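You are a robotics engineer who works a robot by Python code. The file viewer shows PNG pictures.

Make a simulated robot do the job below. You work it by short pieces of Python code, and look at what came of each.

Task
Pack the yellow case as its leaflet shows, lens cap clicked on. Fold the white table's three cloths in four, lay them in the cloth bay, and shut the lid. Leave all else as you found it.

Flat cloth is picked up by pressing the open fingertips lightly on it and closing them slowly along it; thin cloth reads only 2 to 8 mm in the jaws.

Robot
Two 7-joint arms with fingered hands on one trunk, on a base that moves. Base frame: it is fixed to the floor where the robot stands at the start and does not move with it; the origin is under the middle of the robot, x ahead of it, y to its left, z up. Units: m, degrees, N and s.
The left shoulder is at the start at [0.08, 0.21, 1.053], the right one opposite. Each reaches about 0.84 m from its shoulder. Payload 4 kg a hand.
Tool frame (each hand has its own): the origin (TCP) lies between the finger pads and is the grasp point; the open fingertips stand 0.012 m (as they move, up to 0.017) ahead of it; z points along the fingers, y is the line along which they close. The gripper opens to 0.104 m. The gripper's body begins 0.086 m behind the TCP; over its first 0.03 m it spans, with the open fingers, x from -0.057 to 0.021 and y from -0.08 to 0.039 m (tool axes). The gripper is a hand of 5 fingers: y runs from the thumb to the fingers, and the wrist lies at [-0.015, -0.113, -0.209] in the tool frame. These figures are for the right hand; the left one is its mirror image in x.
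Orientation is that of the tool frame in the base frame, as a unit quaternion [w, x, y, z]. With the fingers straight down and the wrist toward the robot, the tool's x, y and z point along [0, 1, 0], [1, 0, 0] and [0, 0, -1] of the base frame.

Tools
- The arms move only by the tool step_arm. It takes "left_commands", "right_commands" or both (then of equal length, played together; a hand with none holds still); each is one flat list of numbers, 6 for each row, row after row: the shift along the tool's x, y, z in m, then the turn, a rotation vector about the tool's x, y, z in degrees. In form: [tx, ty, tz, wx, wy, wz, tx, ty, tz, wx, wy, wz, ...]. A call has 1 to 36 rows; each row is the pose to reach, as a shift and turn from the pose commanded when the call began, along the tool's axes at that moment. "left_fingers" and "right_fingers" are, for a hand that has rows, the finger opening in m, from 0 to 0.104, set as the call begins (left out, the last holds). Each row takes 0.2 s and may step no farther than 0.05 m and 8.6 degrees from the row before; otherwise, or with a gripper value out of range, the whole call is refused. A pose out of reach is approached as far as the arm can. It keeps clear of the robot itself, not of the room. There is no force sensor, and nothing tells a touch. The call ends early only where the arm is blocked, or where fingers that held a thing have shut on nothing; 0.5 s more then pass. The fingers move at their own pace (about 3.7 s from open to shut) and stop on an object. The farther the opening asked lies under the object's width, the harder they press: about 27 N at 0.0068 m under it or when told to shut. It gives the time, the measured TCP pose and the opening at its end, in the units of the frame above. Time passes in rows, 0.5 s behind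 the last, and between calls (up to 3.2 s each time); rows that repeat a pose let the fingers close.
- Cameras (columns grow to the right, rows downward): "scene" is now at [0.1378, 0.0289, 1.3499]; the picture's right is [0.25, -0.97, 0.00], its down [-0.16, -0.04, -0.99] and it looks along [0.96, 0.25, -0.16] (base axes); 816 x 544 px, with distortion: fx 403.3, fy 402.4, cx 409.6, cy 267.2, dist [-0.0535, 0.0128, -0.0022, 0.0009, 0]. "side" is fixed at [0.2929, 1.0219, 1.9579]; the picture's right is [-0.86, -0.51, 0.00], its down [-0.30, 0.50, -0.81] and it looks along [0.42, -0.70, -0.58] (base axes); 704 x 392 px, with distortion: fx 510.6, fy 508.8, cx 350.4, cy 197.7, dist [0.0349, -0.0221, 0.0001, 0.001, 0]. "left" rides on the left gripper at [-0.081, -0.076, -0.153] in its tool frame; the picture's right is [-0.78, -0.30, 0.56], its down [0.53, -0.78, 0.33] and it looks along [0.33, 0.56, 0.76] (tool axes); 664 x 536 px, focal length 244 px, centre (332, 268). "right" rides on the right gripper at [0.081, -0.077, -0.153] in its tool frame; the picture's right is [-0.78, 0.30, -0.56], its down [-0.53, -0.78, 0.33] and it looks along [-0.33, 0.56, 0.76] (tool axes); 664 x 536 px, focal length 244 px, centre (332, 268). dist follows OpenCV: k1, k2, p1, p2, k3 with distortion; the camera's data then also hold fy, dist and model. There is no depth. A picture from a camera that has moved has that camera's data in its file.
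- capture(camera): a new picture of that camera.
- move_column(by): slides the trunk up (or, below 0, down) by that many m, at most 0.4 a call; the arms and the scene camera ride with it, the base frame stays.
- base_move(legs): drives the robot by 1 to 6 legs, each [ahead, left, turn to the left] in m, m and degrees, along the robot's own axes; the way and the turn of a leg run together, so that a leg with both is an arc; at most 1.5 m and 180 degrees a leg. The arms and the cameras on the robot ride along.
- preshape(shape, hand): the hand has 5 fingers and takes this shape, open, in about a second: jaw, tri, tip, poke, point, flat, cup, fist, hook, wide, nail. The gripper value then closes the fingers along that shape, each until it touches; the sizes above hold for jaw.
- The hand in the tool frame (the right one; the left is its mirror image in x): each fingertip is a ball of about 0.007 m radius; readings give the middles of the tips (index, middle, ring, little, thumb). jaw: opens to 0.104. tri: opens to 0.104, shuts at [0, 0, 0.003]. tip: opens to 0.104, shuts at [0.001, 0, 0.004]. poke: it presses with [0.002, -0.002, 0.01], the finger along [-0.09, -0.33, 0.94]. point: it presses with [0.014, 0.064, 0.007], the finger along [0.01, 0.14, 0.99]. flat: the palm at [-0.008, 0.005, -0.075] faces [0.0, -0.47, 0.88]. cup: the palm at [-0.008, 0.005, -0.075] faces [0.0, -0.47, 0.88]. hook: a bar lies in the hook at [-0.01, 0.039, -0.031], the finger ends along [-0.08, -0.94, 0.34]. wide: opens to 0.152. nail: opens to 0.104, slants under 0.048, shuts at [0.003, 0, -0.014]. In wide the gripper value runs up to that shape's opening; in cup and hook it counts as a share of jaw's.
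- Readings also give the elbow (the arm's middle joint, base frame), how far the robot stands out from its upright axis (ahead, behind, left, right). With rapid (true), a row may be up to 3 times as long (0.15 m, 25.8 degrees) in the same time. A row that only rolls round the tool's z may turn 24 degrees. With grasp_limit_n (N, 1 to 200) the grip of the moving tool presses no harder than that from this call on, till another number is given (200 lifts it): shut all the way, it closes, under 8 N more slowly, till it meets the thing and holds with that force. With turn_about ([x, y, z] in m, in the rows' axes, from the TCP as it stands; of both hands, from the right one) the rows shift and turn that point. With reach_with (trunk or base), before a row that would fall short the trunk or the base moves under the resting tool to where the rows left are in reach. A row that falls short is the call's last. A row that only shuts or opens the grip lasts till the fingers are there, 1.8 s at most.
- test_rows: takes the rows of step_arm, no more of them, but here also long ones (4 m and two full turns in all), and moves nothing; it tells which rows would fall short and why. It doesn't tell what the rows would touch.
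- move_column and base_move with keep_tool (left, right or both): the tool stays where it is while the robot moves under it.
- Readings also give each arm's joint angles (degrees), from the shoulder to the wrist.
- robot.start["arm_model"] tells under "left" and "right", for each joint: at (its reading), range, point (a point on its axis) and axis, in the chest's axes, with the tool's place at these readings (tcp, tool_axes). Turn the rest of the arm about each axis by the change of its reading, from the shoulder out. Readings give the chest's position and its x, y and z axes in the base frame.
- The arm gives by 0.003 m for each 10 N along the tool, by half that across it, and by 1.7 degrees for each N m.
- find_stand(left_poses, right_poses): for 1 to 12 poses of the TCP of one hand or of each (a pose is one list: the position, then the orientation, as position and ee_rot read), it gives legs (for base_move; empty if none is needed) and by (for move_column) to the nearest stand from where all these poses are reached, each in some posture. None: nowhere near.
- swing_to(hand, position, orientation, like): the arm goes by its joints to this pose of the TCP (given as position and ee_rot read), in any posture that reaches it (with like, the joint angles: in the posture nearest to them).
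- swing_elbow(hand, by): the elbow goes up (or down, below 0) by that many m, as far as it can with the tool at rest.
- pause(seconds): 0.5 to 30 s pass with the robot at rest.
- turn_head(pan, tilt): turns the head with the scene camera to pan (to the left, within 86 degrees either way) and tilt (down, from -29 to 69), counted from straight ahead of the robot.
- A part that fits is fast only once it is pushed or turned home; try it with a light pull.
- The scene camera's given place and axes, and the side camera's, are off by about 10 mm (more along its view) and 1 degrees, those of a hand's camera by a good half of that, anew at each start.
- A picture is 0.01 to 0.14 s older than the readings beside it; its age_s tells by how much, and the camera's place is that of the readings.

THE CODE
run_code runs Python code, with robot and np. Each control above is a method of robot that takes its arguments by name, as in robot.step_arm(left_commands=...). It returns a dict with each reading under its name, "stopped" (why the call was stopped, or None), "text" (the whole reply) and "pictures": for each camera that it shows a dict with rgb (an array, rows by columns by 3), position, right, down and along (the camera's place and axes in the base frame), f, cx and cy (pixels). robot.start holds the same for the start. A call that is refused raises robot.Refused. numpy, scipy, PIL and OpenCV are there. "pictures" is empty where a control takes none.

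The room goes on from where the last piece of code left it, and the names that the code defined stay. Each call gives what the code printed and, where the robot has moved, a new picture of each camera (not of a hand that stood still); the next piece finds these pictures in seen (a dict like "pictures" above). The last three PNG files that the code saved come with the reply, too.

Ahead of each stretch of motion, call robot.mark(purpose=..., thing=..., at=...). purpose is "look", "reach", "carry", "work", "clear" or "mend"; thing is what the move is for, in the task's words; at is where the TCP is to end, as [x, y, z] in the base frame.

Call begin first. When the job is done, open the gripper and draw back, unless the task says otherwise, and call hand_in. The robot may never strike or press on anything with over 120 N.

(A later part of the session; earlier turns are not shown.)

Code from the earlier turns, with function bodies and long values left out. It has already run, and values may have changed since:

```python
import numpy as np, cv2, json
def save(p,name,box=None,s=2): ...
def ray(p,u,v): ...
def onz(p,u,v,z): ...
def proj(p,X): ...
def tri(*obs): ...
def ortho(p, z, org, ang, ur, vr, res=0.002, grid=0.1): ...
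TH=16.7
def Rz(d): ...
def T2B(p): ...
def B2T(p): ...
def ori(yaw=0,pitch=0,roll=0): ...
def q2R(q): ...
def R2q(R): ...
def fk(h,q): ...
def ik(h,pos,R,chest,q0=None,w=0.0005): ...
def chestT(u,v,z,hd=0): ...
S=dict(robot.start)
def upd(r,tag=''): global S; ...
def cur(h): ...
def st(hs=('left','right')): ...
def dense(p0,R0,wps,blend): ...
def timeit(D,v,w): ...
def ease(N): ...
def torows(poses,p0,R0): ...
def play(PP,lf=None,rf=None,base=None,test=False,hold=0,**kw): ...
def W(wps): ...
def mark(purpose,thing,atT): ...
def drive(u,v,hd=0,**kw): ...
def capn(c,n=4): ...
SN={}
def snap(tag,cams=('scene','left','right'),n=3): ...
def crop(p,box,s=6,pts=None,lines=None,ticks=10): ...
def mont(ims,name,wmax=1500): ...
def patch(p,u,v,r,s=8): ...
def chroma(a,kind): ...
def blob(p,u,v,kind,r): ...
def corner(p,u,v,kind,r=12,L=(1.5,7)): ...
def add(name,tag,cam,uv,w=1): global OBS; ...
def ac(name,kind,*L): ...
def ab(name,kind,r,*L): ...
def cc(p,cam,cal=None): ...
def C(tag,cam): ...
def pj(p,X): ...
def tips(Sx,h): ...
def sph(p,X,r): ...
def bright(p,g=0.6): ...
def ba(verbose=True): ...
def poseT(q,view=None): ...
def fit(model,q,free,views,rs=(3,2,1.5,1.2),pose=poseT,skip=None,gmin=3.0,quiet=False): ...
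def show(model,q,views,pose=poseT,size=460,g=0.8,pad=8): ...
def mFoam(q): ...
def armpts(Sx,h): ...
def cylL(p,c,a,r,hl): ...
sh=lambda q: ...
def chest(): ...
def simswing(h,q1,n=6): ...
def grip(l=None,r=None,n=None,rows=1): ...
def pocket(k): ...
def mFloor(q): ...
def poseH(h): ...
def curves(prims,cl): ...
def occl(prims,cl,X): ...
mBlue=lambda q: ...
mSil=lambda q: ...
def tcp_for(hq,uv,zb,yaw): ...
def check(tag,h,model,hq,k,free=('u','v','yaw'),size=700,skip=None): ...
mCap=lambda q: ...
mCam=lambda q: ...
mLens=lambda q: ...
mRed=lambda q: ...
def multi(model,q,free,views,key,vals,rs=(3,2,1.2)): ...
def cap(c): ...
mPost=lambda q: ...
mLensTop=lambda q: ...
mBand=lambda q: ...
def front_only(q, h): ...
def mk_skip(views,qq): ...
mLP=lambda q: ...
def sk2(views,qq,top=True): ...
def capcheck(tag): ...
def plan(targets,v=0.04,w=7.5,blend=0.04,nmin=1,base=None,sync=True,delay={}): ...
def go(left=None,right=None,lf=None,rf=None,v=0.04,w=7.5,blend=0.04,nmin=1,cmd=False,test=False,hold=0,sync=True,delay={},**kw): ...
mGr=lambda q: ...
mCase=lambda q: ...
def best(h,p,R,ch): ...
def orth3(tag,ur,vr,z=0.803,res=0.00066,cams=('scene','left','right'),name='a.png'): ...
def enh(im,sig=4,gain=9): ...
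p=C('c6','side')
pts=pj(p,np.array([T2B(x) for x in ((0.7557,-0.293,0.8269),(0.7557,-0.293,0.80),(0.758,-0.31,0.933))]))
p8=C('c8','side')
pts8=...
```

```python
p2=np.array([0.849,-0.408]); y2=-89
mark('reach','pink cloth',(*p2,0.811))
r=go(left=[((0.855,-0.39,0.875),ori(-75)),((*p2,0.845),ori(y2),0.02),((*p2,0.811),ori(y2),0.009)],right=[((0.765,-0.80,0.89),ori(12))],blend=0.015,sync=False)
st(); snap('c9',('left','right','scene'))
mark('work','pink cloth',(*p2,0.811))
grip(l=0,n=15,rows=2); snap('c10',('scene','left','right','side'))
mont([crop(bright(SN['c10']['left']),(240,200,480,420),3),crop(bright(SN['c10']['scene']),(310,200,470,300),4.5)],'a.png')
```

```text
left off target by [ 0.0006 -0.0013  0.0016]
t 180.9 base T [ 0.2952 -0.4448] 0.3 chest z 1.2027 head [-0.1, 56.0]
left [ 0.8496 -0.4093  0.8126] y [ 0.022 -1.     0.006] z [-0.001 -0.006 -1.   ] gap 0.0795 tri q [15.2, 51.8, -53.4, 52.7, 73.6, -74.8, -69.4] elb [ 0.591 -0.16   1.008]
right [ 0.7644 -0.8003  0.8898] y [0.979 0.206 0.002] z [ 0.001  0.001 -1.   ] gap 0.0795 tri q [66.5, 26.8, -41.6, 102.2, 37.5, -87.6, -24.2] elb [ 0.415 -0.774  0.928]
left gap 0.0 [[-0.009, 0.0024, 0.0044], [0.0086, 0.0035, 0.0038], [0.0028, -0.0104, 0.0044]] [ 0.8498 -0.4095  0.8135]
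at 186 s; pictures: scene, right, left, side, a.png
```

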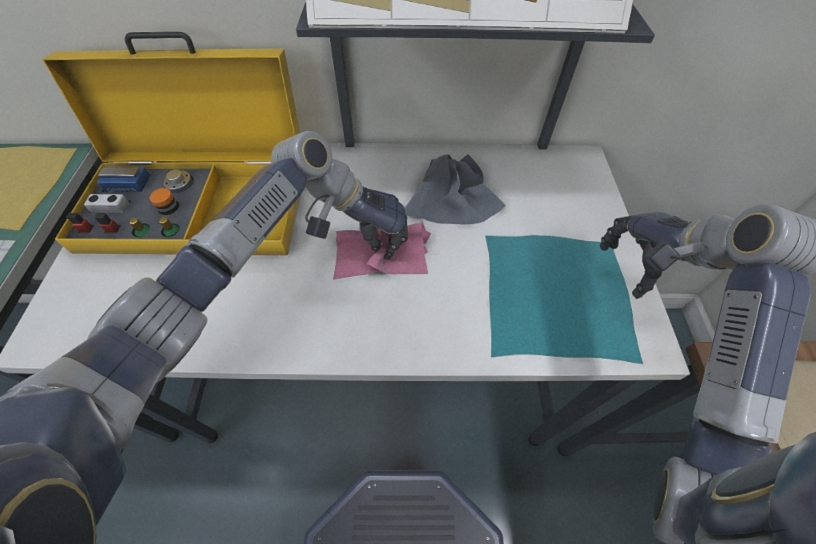

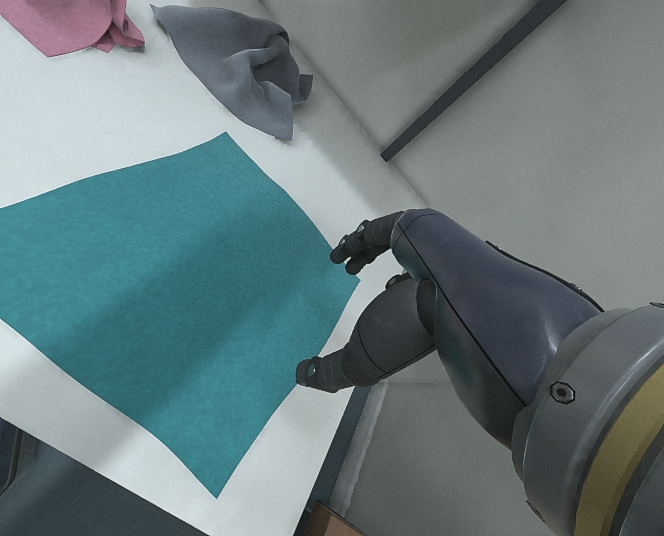

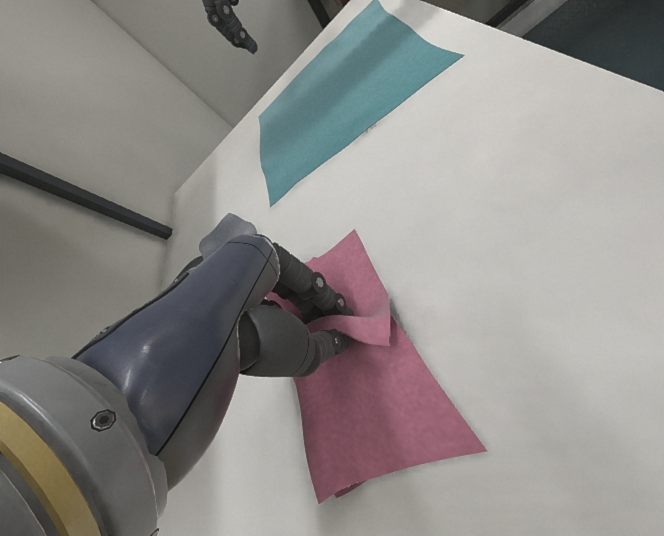

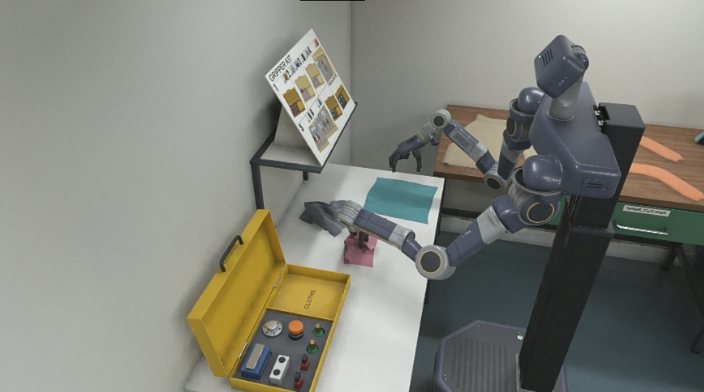

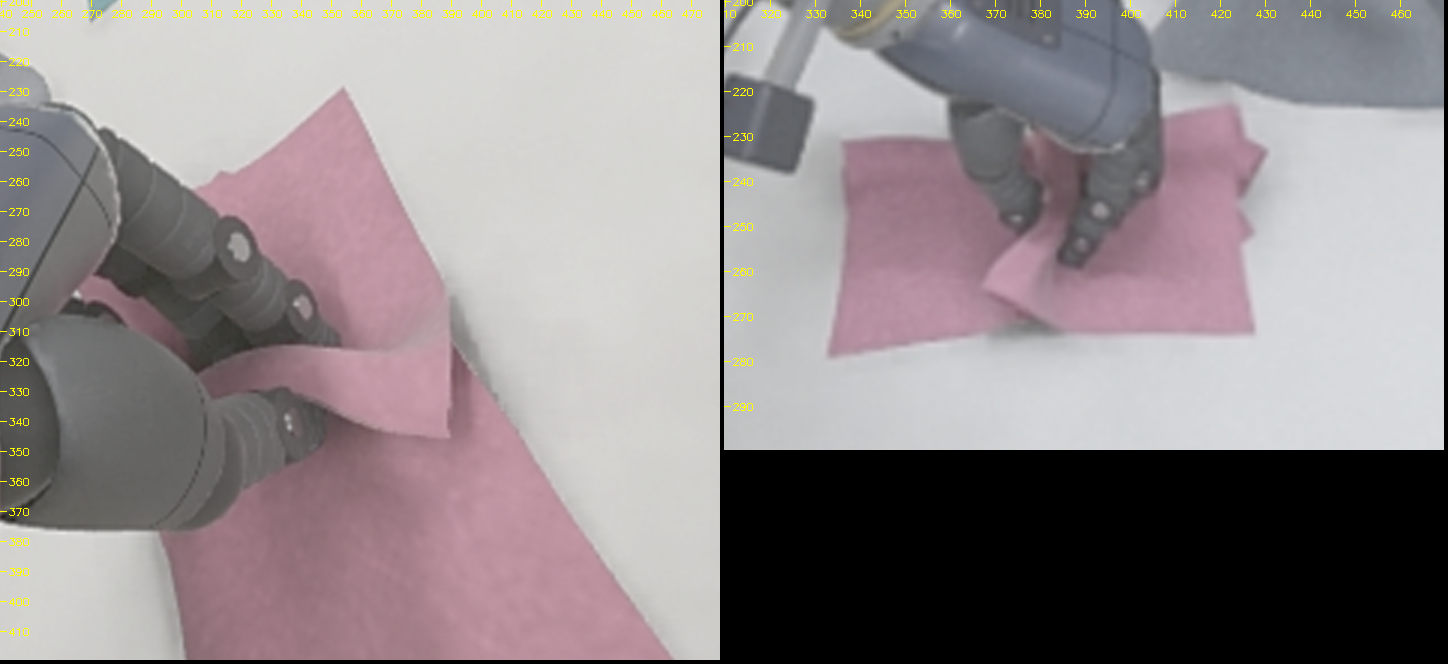

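```python
c=SN['c10']
mont([crop(bright(c['right']),(30,0,170,70),7),crop(bright(c['left']),(305,455,385,515),8),crop(bright(c['scene']),(395,215,445,280),10),crop(bright(c['side']),(338,225,385,275),12),crop(bright(SN['c9']['right']),(60,0,230,130),4),crop(bright(SN['c9']['left']),(280,440,420,536),5)],'a.png')
orth3('c10',(0.77,0.93),(-0.53,-0.29),z=0.801,res=0.0004,name='b.png')
```

```text
at 186 s; pictures: b.png
```

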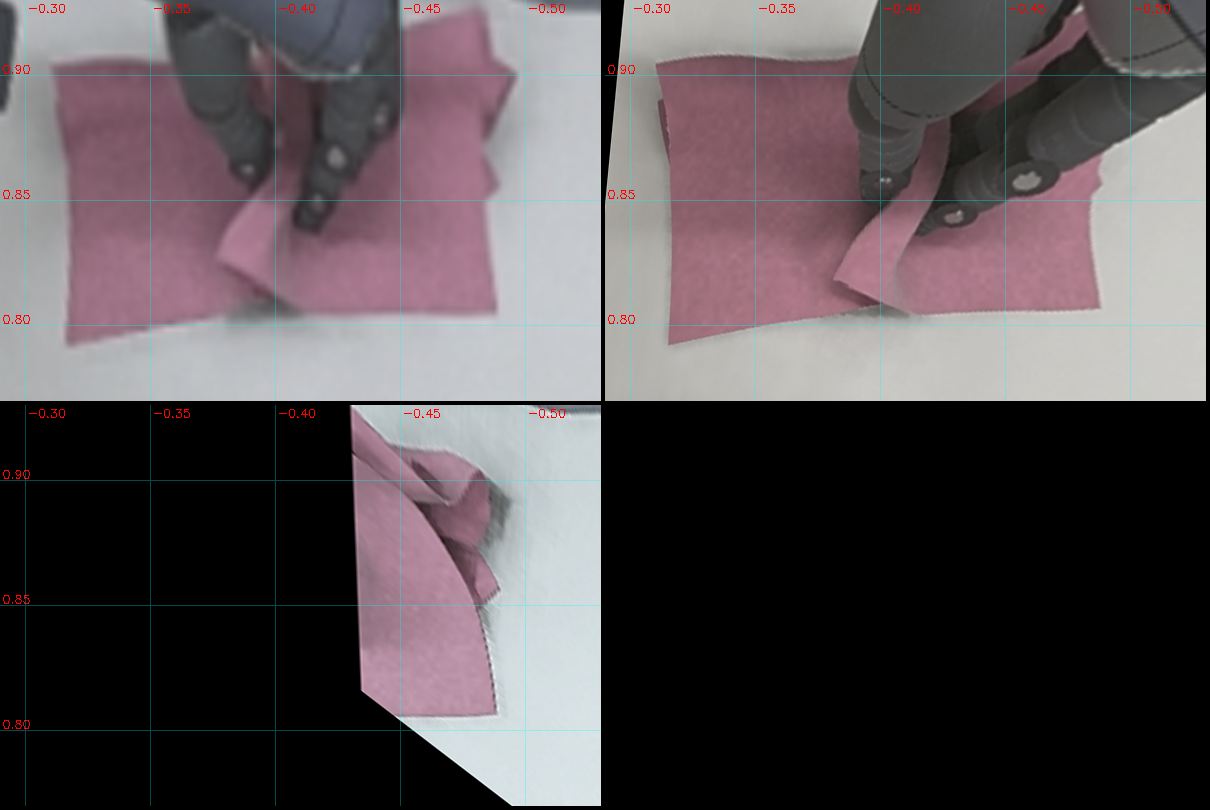

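```python
mont([crop(bright(c['right']),(30,0,170,70),7),crop(bright(c['left']),(305,455,385,515),6),crop(bright(c['scene']),(395,215,445,280),9),crop(bright(c['side']),(338,225,385,275),11),crop(bright(SN['c9']['right']),(60,0,230,130),4),crop(bright(SN['c9']['left']),(280,440,420,536),5)],'e.png')
```

```text
at 186 s; pictures: e.png
```

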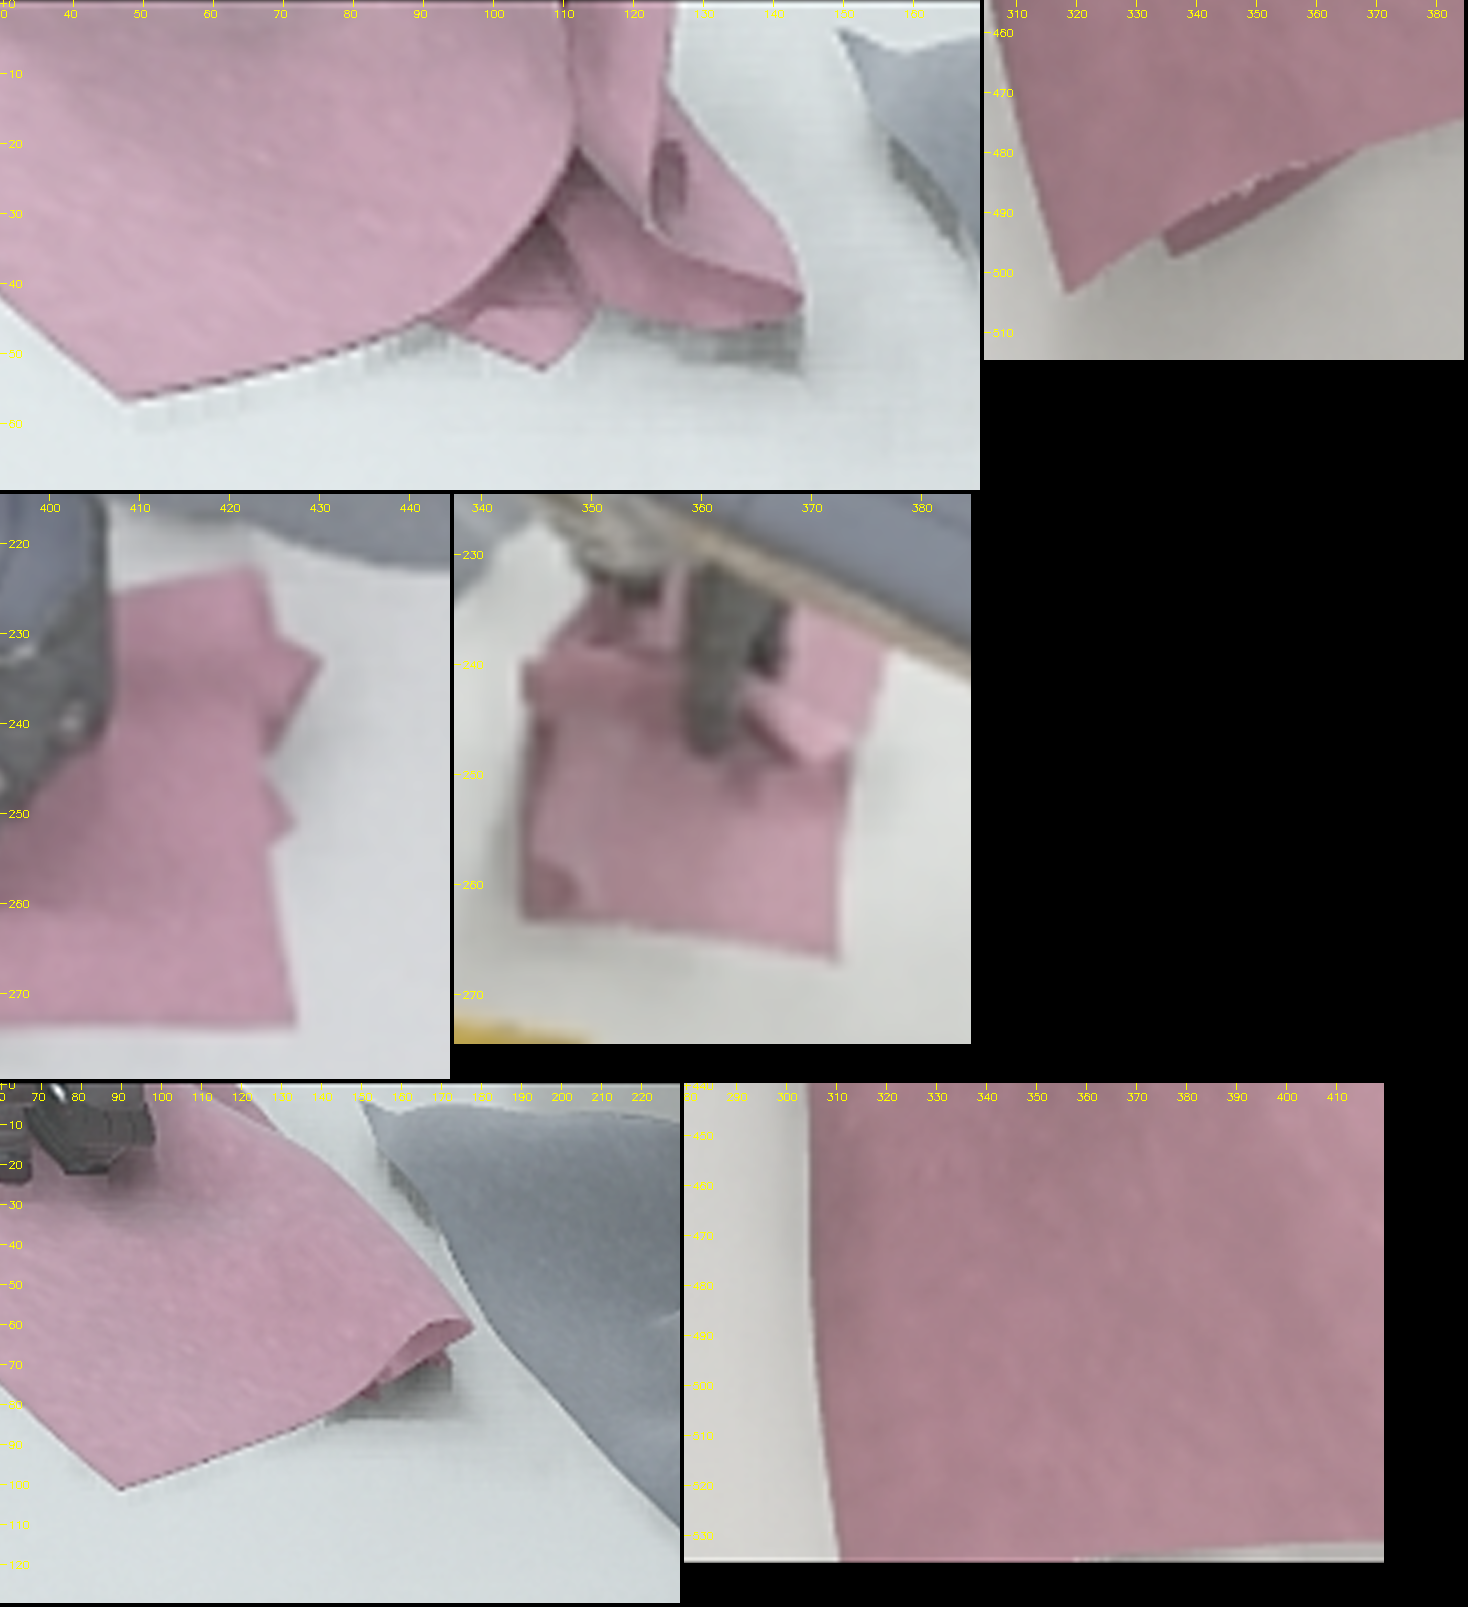

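```python
mark('mend','pink cloth',(0.83,-0.33,0.875))
grip(l=0.082,rows=2)
r=go(left=[((*p2,0.86),ori(y2),0.02),((0.83,-0.32,0.885),ori(-12))],right=[((0.82,-0.53,0.885),ori(12))],blend=0.02,lf=0.06,rf=0.06)
st(); snap('c11',('scene','left','right','side'))
orth3('c11',(0.74,0.96),(-0.58,-0.25),z=0.801,res=0.00045)
```

```text
left gap 0.0819 [[-0.0093, 0.0494, 0.0046], [0.0088, 0.0514, 0.0042], [-0.0002, -0.0497, 0.0035]] [ 0.8495 -0.4097  0.812 ]
t 190.8 base T [ 0.2952 -0.4448] 0.3 chest z 1.2023 head [-0.1, 56.0]
left [ 0.8304 -0.3189  0.8844] y [ 0.978 -0.209  0.003] z [ 0.003 -0.001 -1.   ] gap 0.0591 tri q [33.1, 34.5, -55.5, 98.2, 19.4, -80.2, 17.6] elb [ 0.5   -0.134  0.949]
right [ 0.8197 -0.5289  0.8846] y [0.979 0.206 0.002] z [ 0.001  0.001 -1.   ] gap 0.06 tri q [25.8, 33.4, -54.7, 99.1, 14.2, -82.6, 24.0] elb [ 0.511 -0.738  0.946]
at 191 s; pictures: scene, right, left, side, a.png
```

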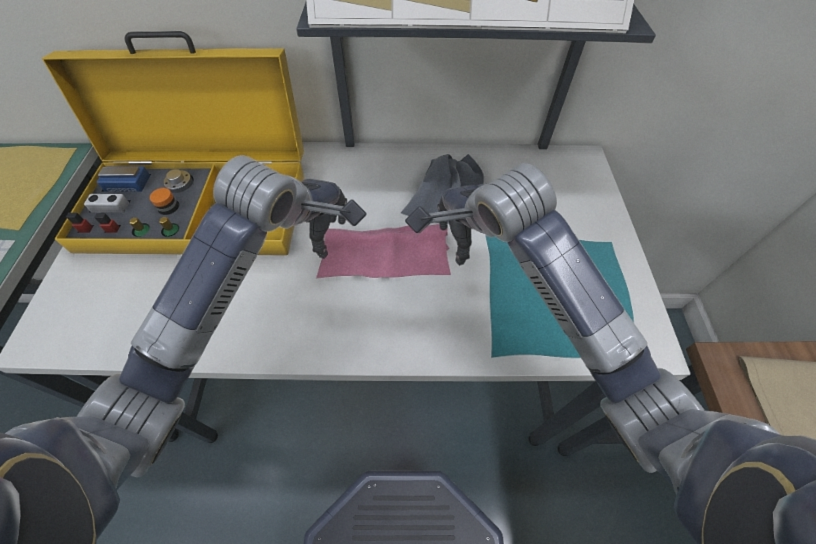

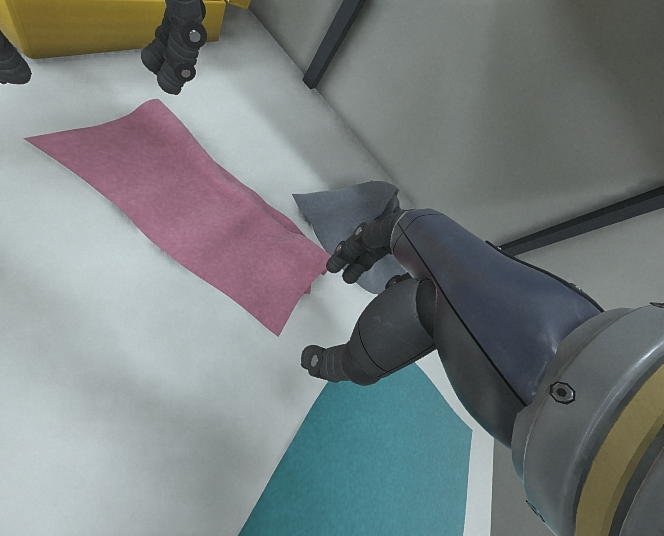

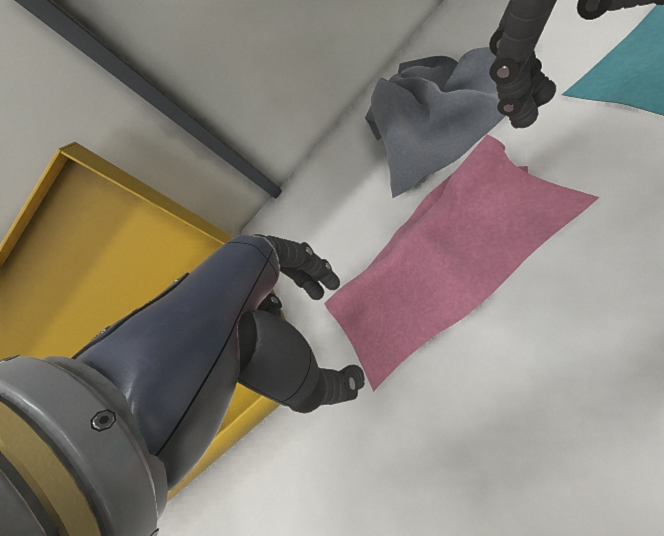

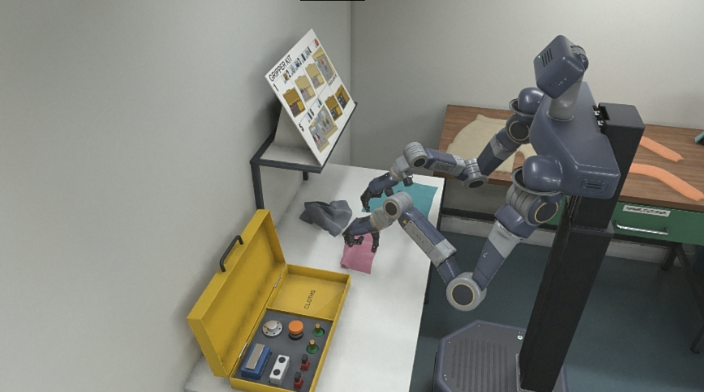

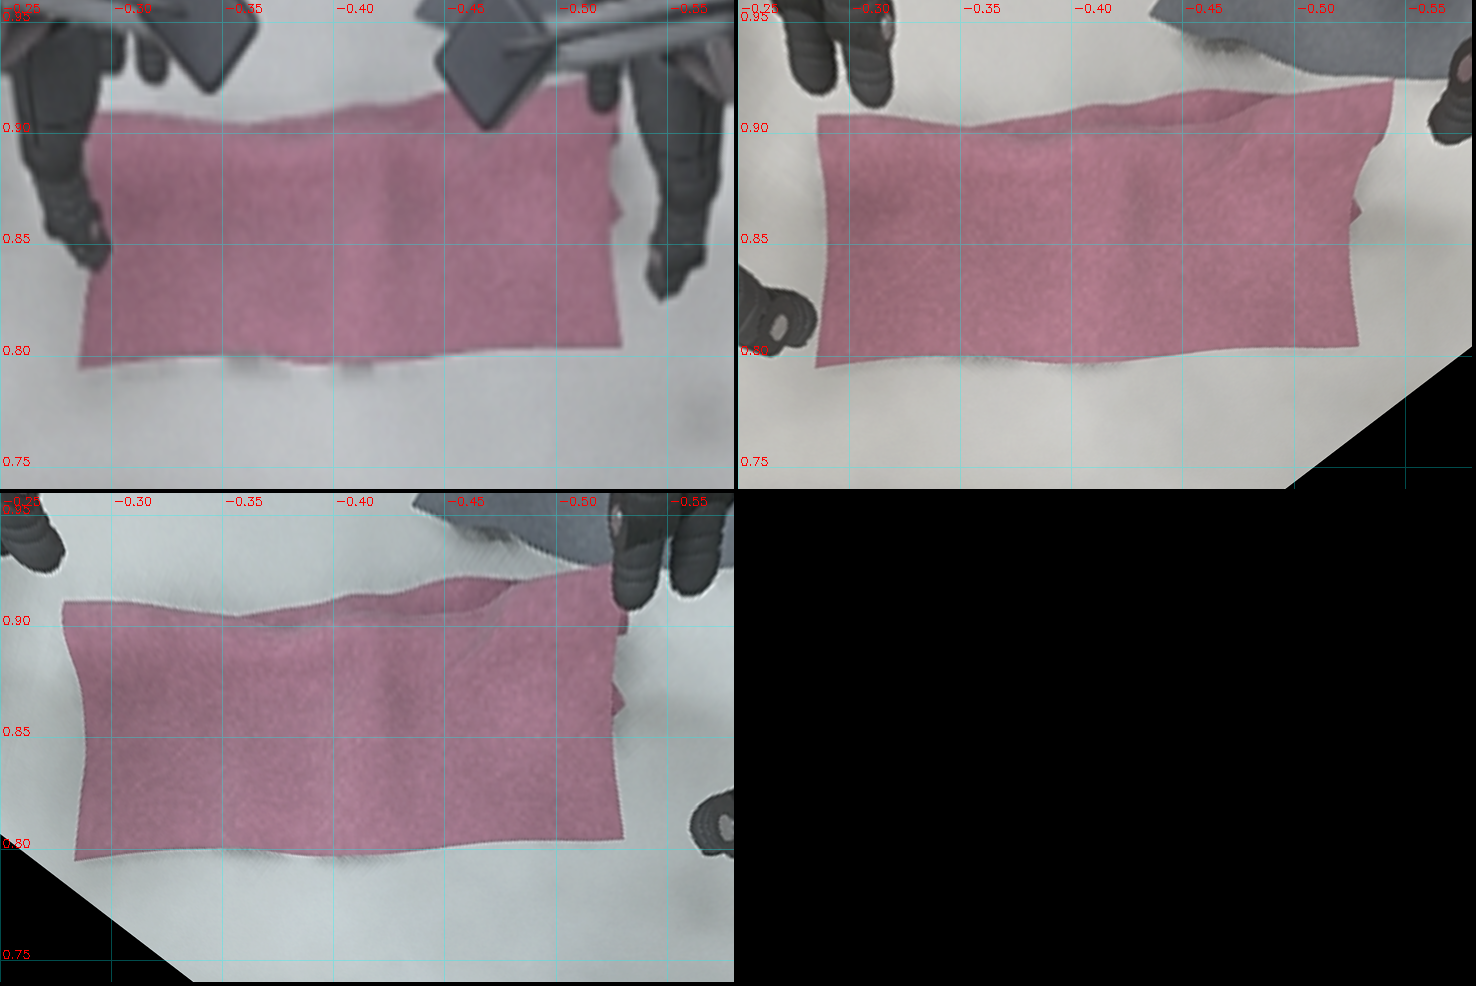

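```python
st()
snap('d0',['scene','side','left','right'])
from PIL import Image
Image.fromarray(SN['d0']['scene']['rgb']).save('d0_scene.png')
Image.fromarray(SN['d0']['left']['rgb']).save('d0_left.png')
Image.fromarray(SN['d0']['right']['rgb']).save('d0_right.png')
```

```text
t 190.8 base T [ 0.2952 -0.4448] 0.3 chest z 1.2023 head [-0.1, 56.0]
left [ 0.8304 -0.3189  0.8844] y [ 0.978 -0.209  0.003] z [ 0.003 -0.001 -1.   ] gap 0.0591 tri q [33.1, 34.5, -55.5, 98.2, 19.4, -80.2, 17.6] elb [ 0.5   -0.134  0.949]
right [ 0.8197 -0.5289  0.8846] y [0.979 0.206 0.002] z [ 0.001  0.001 -1.   ] gap 0.06 tri q [25.8, 33.4, -54.7, 99.1, 14.2, -82.6, 24.0] elb [ 0.511 -0.738  0.946]
at 191 s; pictures: d0_scene.png, d0_left.png, d0_right.png
```

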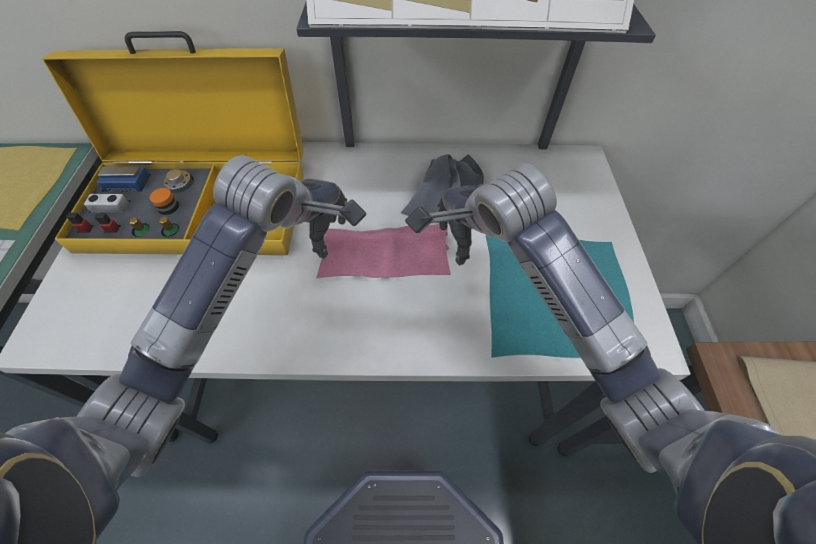

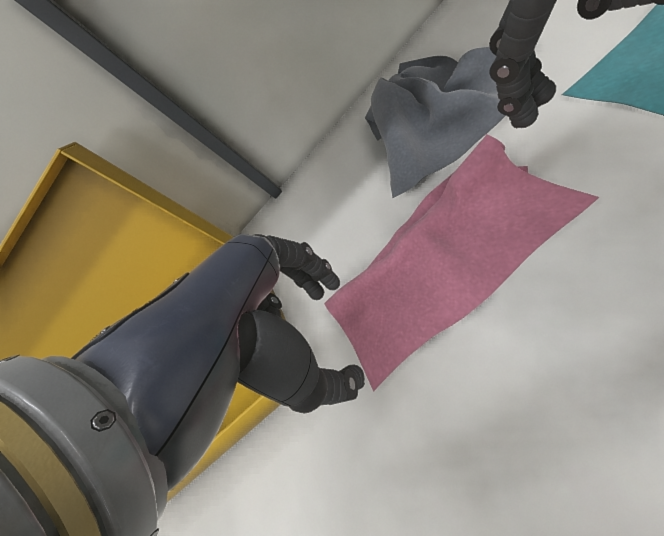

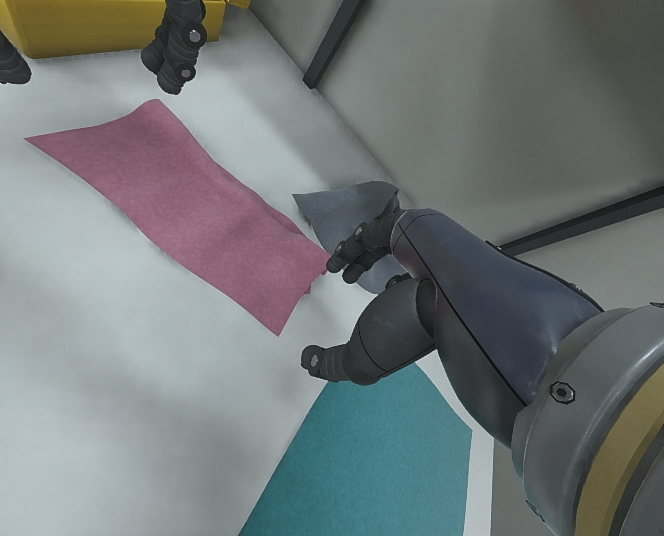

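```python
orth3('d0',(0.74,0.98),(-0.58,-0.24),z=0.803,res=0.00066,name='a.png')
print(list(SN.keys()))
for k in SN:
    if 'scene' in SN[k] and 'S' in SN[k]: print(k, SN[k]['S'].get('head pan, tilt'), SN[k]['S'].get('time'), end=' | ')
```

```text
['p0', 'p1', 'p2', 'p3', 'p4', 'p5', 'p6', 'p7', 'p8', 'p9', 'p10', 'p11', 'p12', 'p13', 'p14', 'p15', 'p16', 'p17', 'p18', 'p19', 'p20', 'p21', 'p22', 'p23', 'p24', 'p25', 'p26', 'p27', 'p28', 'p29', 'p30', 'p31', 'p32', 'p33', 'p34', 'p35', 'p36', 'p37', 'p38', 'p39', 'p40', 'p41', 'p42', 'p43', 'c1', 'c2', 'c3', 'c4', 'c5', 'c6', 'c7', 'c8', 'c9', 'c10', 'c11', 'd0']
p0 [14.5, 9.3] 0.0 | p2 [-0.1, 38.0] 10.9 | p4 [-0.1, 38.0] 18.8 | p5 [-0.1, 38.0] 23.4 | p6 [-0.1, 38.0] 25.5 | p7 [-0.1, 38.0] 29.0 | p8 [-0.1, 38.0] 30.5 | p10 [-0.1, 38.0] 37.2 | p12 [-0.1, 38.0] 43.8 | p14 [-0.1, 38.0] 50.3 | p16 [-0.1, 38.0] 57.8 | p18 [-0.1, 38.0] 65.7 | p19 [-0.1, 38.0] 68.5 | p20 [-0.1, 38.0] 78.8 | p21 [-0.1, 38.0] 81.3 | p22 [-0.1, 38.0] 84.5 | p23 [-0.1, 38.0] 86.7 | p24 [-0.1, 38.0] 92.6 | p25 [-0.1, 38.0] 93.9 | p26 [-0.1, 38.0] 95.4 | p27 [-0.1, 38.0] 97.1 | p28 [-0.1, 38.0] 99.6 | p29 [-0.1, 38.0] 100.9 | p30 [-0.1, 38.0] 103.3 | p31 [-0.1, 38.0] 108.5 | p32 [-0.1, 38.0] 110.3 | p34 [-0.1, 38.0] 118.4 | p36 [-0.1, 38.0] 128.1 | p38 [-0.1, 38.0] 136.5 | p39 [-0.1, 38.0] 138.8 | p40 [-0.1, 38.0] 144.6 | p42 [-0.1, 38.0] 147.8 | p43 [-0.1, 56.0] 154.6 | c1 [-0.1, 56.0] 159.2 | c2 [-0.1, 56.0] 161.1 | c5 [-0.1, 56.0] 168.0 | c6 [-0.1, 56.0] 170.4 | c7 [-0.1, 56.0] 174.3 | c8 [-0.1, 56.0] 177.5 | c9 [-0.1, 56.0] 180.9 | c10 [-0.1, 56.0] 185.4 | c11 [-0.1, 56.0] 190.8 | d0 [-0.1, 56.0] 190.8 |
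at 191 s; pictures: a.png
```

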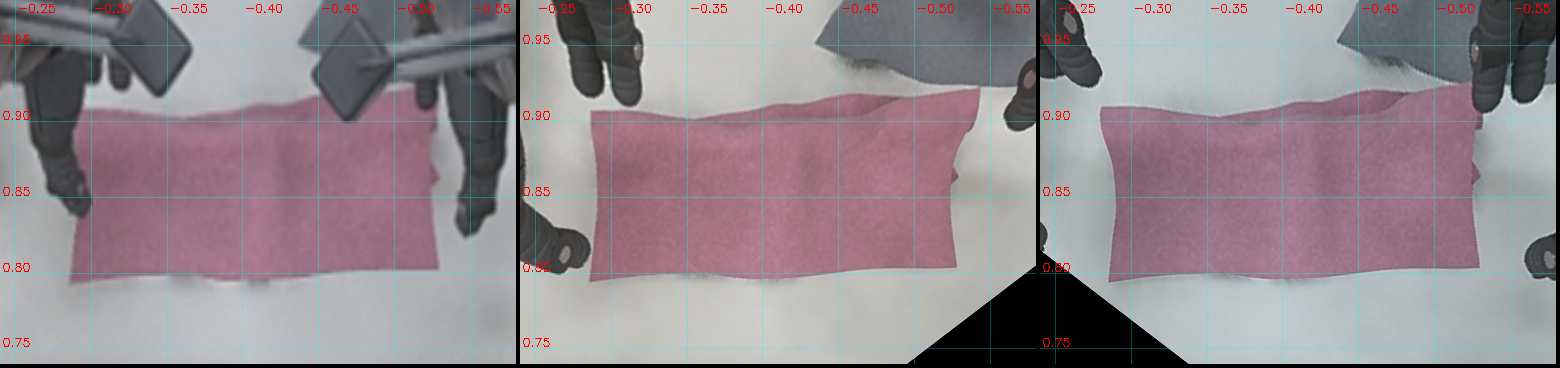

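```python
im=Image.fromarray(SN['p42']['scene']['rgb']); im.save('x1.png')
im=Image.fromarray(SN['p2']['scene']['rgb']); im.save('x2.png')
im=Image.fromarray(SN['c7']['left']['rgb']) if 'left' in SN['c7'] else None
mont([Image.fromarray(SN[t]['left']['rgb']) for t in ('c6','c7','c8','c9') if 'left' in SN[t]],'x3.png',1400)
```

```text
Traceback (most recent call last):
  File "code87", line 4, in <module>
    mont([Image.fromarray(SN[t]['left']['rgb']) for t in ('c6','c7','c8','c9') if 'left' in SN[t]],'x3.png',1400)
    ~~~~^^^^^^^^^^^^^^^^^^^^^^^^^^^^^^^^^^^^^^^^^^^^^^^^^^^^^^^^^^^^^^^^^^^^^^^^^^^^^^^^^^^^^^^^^^^^^^^^^^^^^^^^^
  File "code10", line 20, in mont
    if w+im.shape[1]>wmax and rows[-1]: rows.append([]);w=0
         ^^^^^^^^
AttributeError: 'Image' object has no attribute 'shape'. Did you mean: 'save'?
at 191 s; pictures: x1.png, x2.png
```

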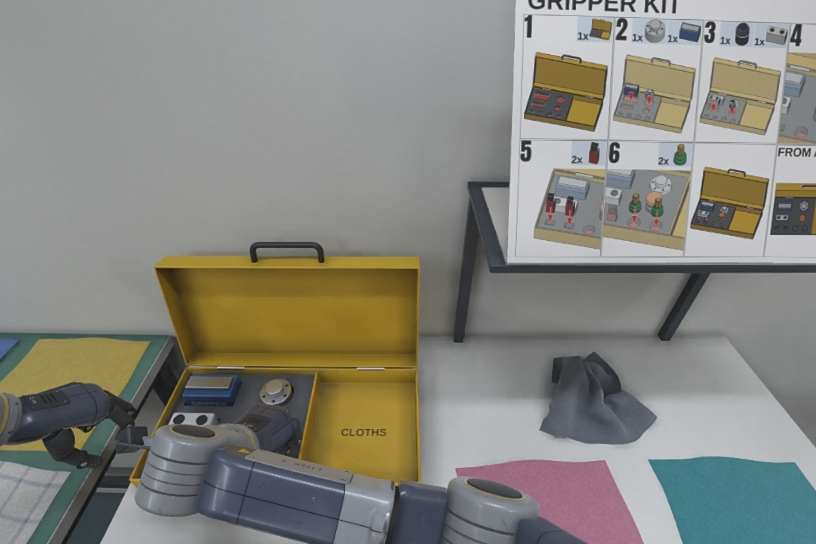

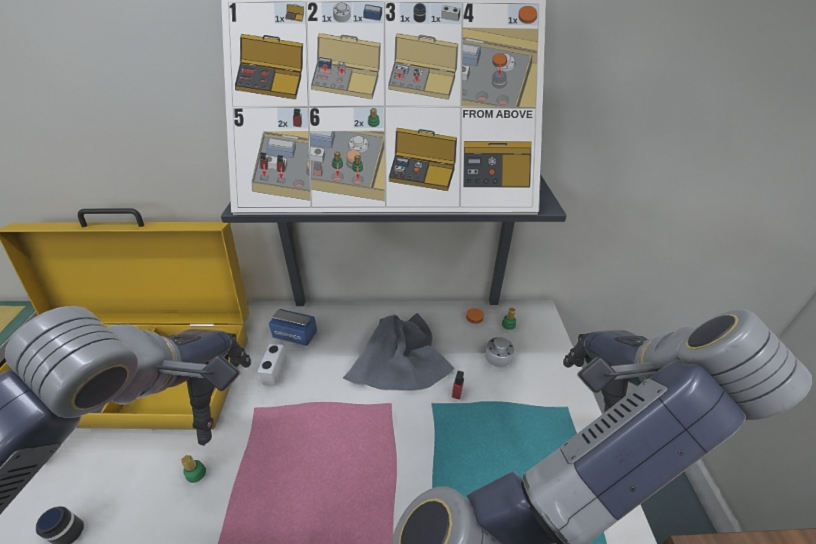

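```python
mont([SN[t]['left']['rgb'] for t in ('c5','c6','c7','c8','c9','c10') if 'left' in SN[t]],'x3.png',2000)
for t in ('c4','c5','c6','c7','c8','c9','c10','c11'):
    s=SN[t]['S']; print(t,[ (h,B2T(s[h+'_position']).round(3),s[h+'_finger_gap']) for h in ('left','right')])
print(S['left_fingertips'],S['left_position'])
p,R=cur('left'); print([(R.T@(np.array(x)-p)).round(4) for x in S['left_fingertips']])
```

```text
c4 [('left', array([ 0.762, -0.322,  0.811]), 0.0261), ('right', array([ 0.782, -0.507,  0.811]), 0.0288)]
c5 [('left', array([ 0.762, -0.322,  0.811]), 0.0132), ('right', array([ 0.782, -0.507,  0.812]), 0.0135)]
c6 [('left', array([ 0.762, -0.322,  0.915]), 0.0045), ('right', array([ 0.782, -0.505,  0.916]), 0.0096)]
c7 [('left', array([ 0.881, -0.32 ,  0.823]), 0.0045), ('right', array([ 0.881, -0.508,  0.823]), 0.0093)]
c8 [('left', array([ 0.885, -0.31 ,  0.89 ]), 0.0798), ('right', array([ 0.886, -0.53 ,  0.89 ]), 0.0795)]
c9 [('left', array([ 0.85 , -0.409,  0.813]), 0.0795), ('right', array([ 0.764, -0.8  ,  0.89 ]), 0.0795)]
c10 [('left', array([ 0.85 , -0.409,  0.813]), 0.0), ('right', array([ 0.765, -0.8  ,  0.89 ]), 0.0795)]
c11 [('left', array([ 0.83 , -0.319,  0.884]), 0.0591), ('right', array([ 0.82 , -0.529,  0.885]), 0.06)]
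[[-0.0092, 0.0366, 0.0037], [0.0097, 0.0371, 0.0032], [0.0254, -0.0071, -0.0548], [0.0363, -0.0072, -0.0606], [-0.0002, -0.0374, 0.0032]] [0.887, -0.0668, 0.8844]
[array([ 0.1754, -0.8874,  0.8782]), array([ 0.1743, -0.8686,  0.8787]), array([ 0.129 , -0.8566,  0.9368]), array([ 0.128 , -0.8458,  0.9426]), array([ 0.1009, -0.8844,  0.8787])]
at 191 s; pictures: none, as the robot has not moved
```

```python
mont([SN[t]['left']['rgb'][60:480,150:664] for t in ('c5','c6','c7','c8','c9','c10') if 'left' in SN[t]],'x4.png',1600)
```

```text
at 191 s; pictures: x4.png
```

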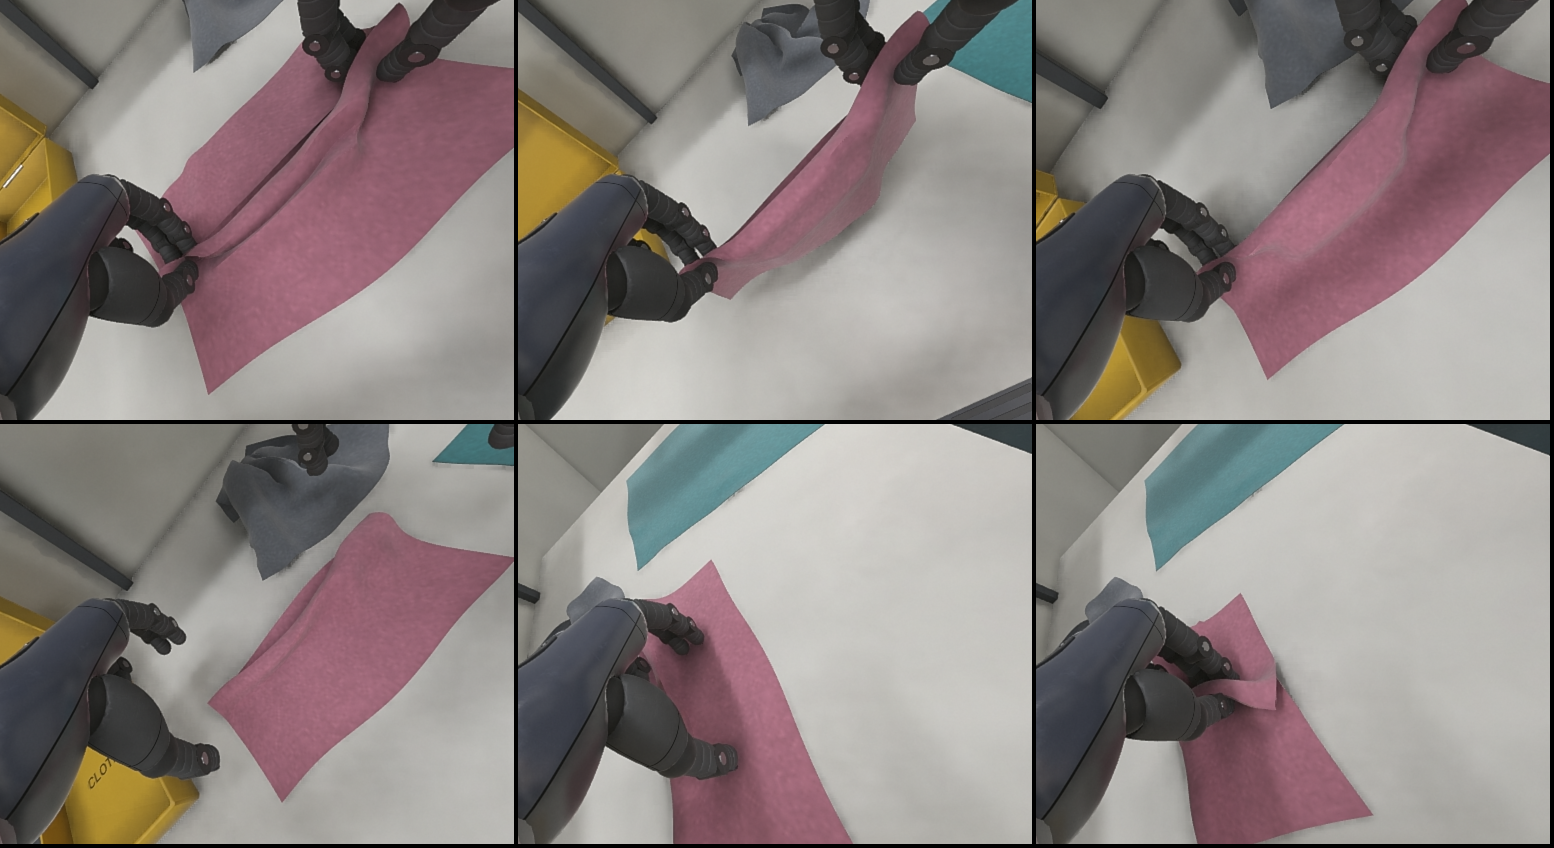

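```python
mark('mend','pink cloth',(0.838,-0.312,0.8107))
RL=ori(-10); RR=ori(10)
go(left=[((0.837,-0.314,0.835),RL),((0.837,-0.314,0.8107),RL,0.012)],right=[((0.843,-0.503,0.835),RR),((0.843,-0.503,0.8107),RR,0.012)],v=0.03,blend=0.01)
st()
snap('d1'); orth3('d1',(0.74,0.98),(-0.58,-0.24),z=0.803,res=0.00066,name='a.png')
```

```text
left off target by [-0.0002  0.0003  0.0019]
right off target by [-0.0005  0.0001  0.0018]
t 192.4 base T [ 0.2952 -0.4449] 0.3 chest z 1.2025 head [-0.1, 56.0]
left [ 0.8368 -0.3137  0.8126] y [ 0.985 -0.172  0.001] z [ 0.002  0.008 -1.   ] gap 0.0591 tri q [34.4, 27.2, -57.4, 90.0, 12.9, -68.6, 16.2] elb [ 0.471 -0.151  0.931]
right [ 0.8425 -0.5029  0.8125] y [0.984 0.177 0.004] z [ 0.004 -0.002 -1.   ] gap 0.06 tri q [20.1, 30.7, -55.6, 85.4, 8.0, -69.5, 28.8] elb [ 0.507 -0.721  0.939]
at 192 s; pictures: scene, right, left, side, a.png
```

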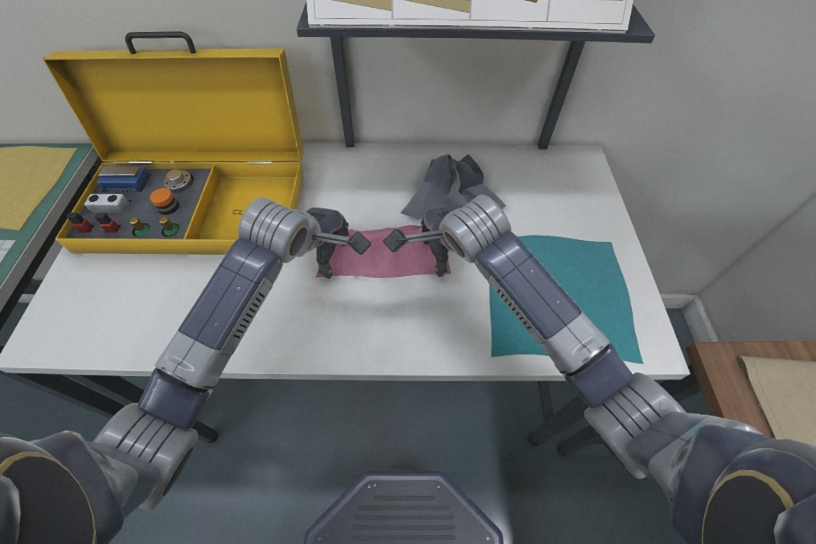

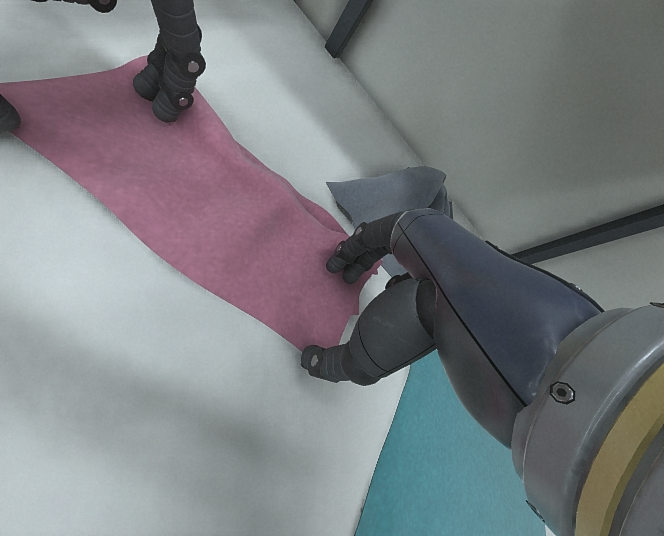

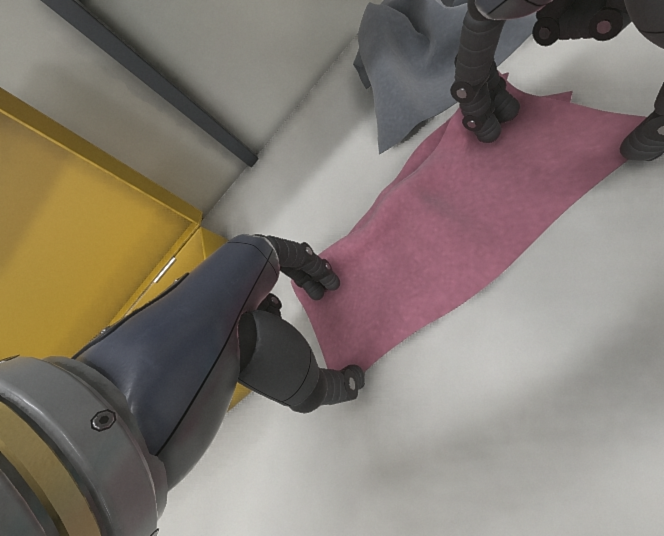

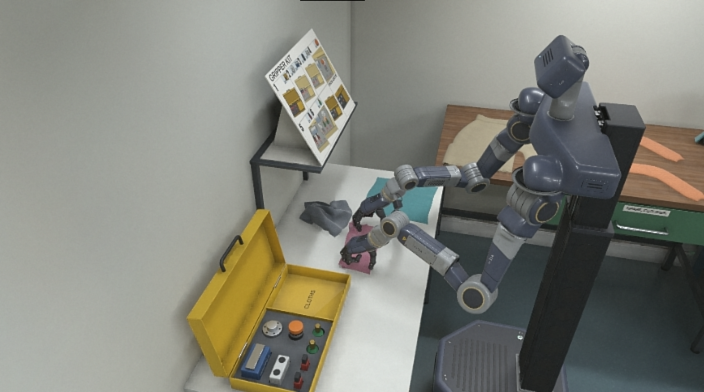

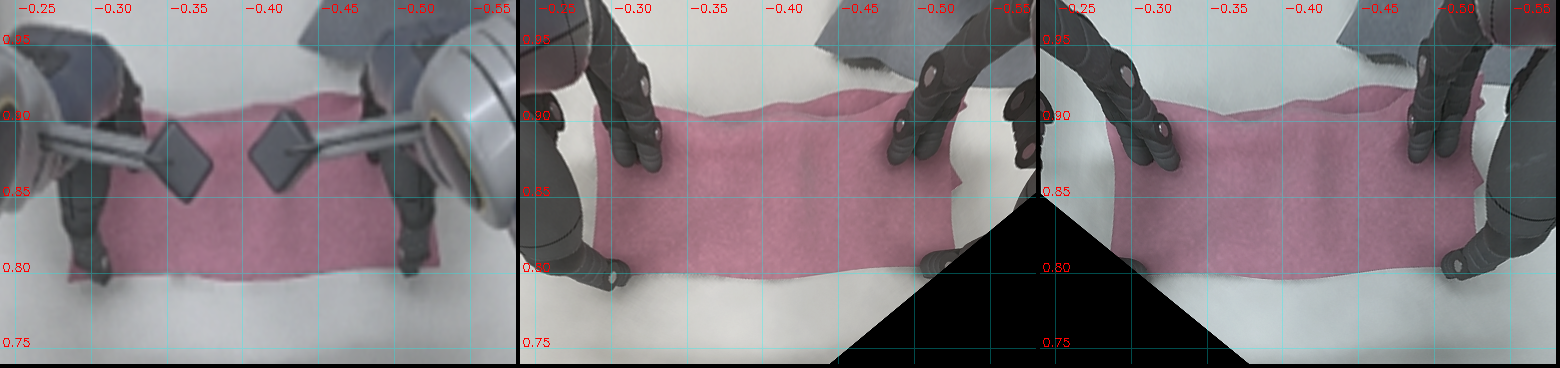

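```python
grip(0,0,15,rows=2)
snap('d2'); mont([SN['d2']['left']['rgb'][0:480,150:664],SN['d2']['right']['rgb'][0:480,0:514]],'a.png',1600)
```

```text
left gap 0.0 [[-0.0101, 0.0042, 0.0046], [0.0084, 0.0041, 0.0039], [-0.0013, -0.0078, 0.0036]] [ 0.8361 -0.3146  0.8139]
right gap 0.0 [[0.0105, 0.0033, 0.0044], [-0.0098, 0.0057, 0.0041], [-0.0002, -0.01, 0.0026]] [ 0.8422 -0.502   0.8129]
at 196 s; pictures: scene, right, left, side, a.png
```

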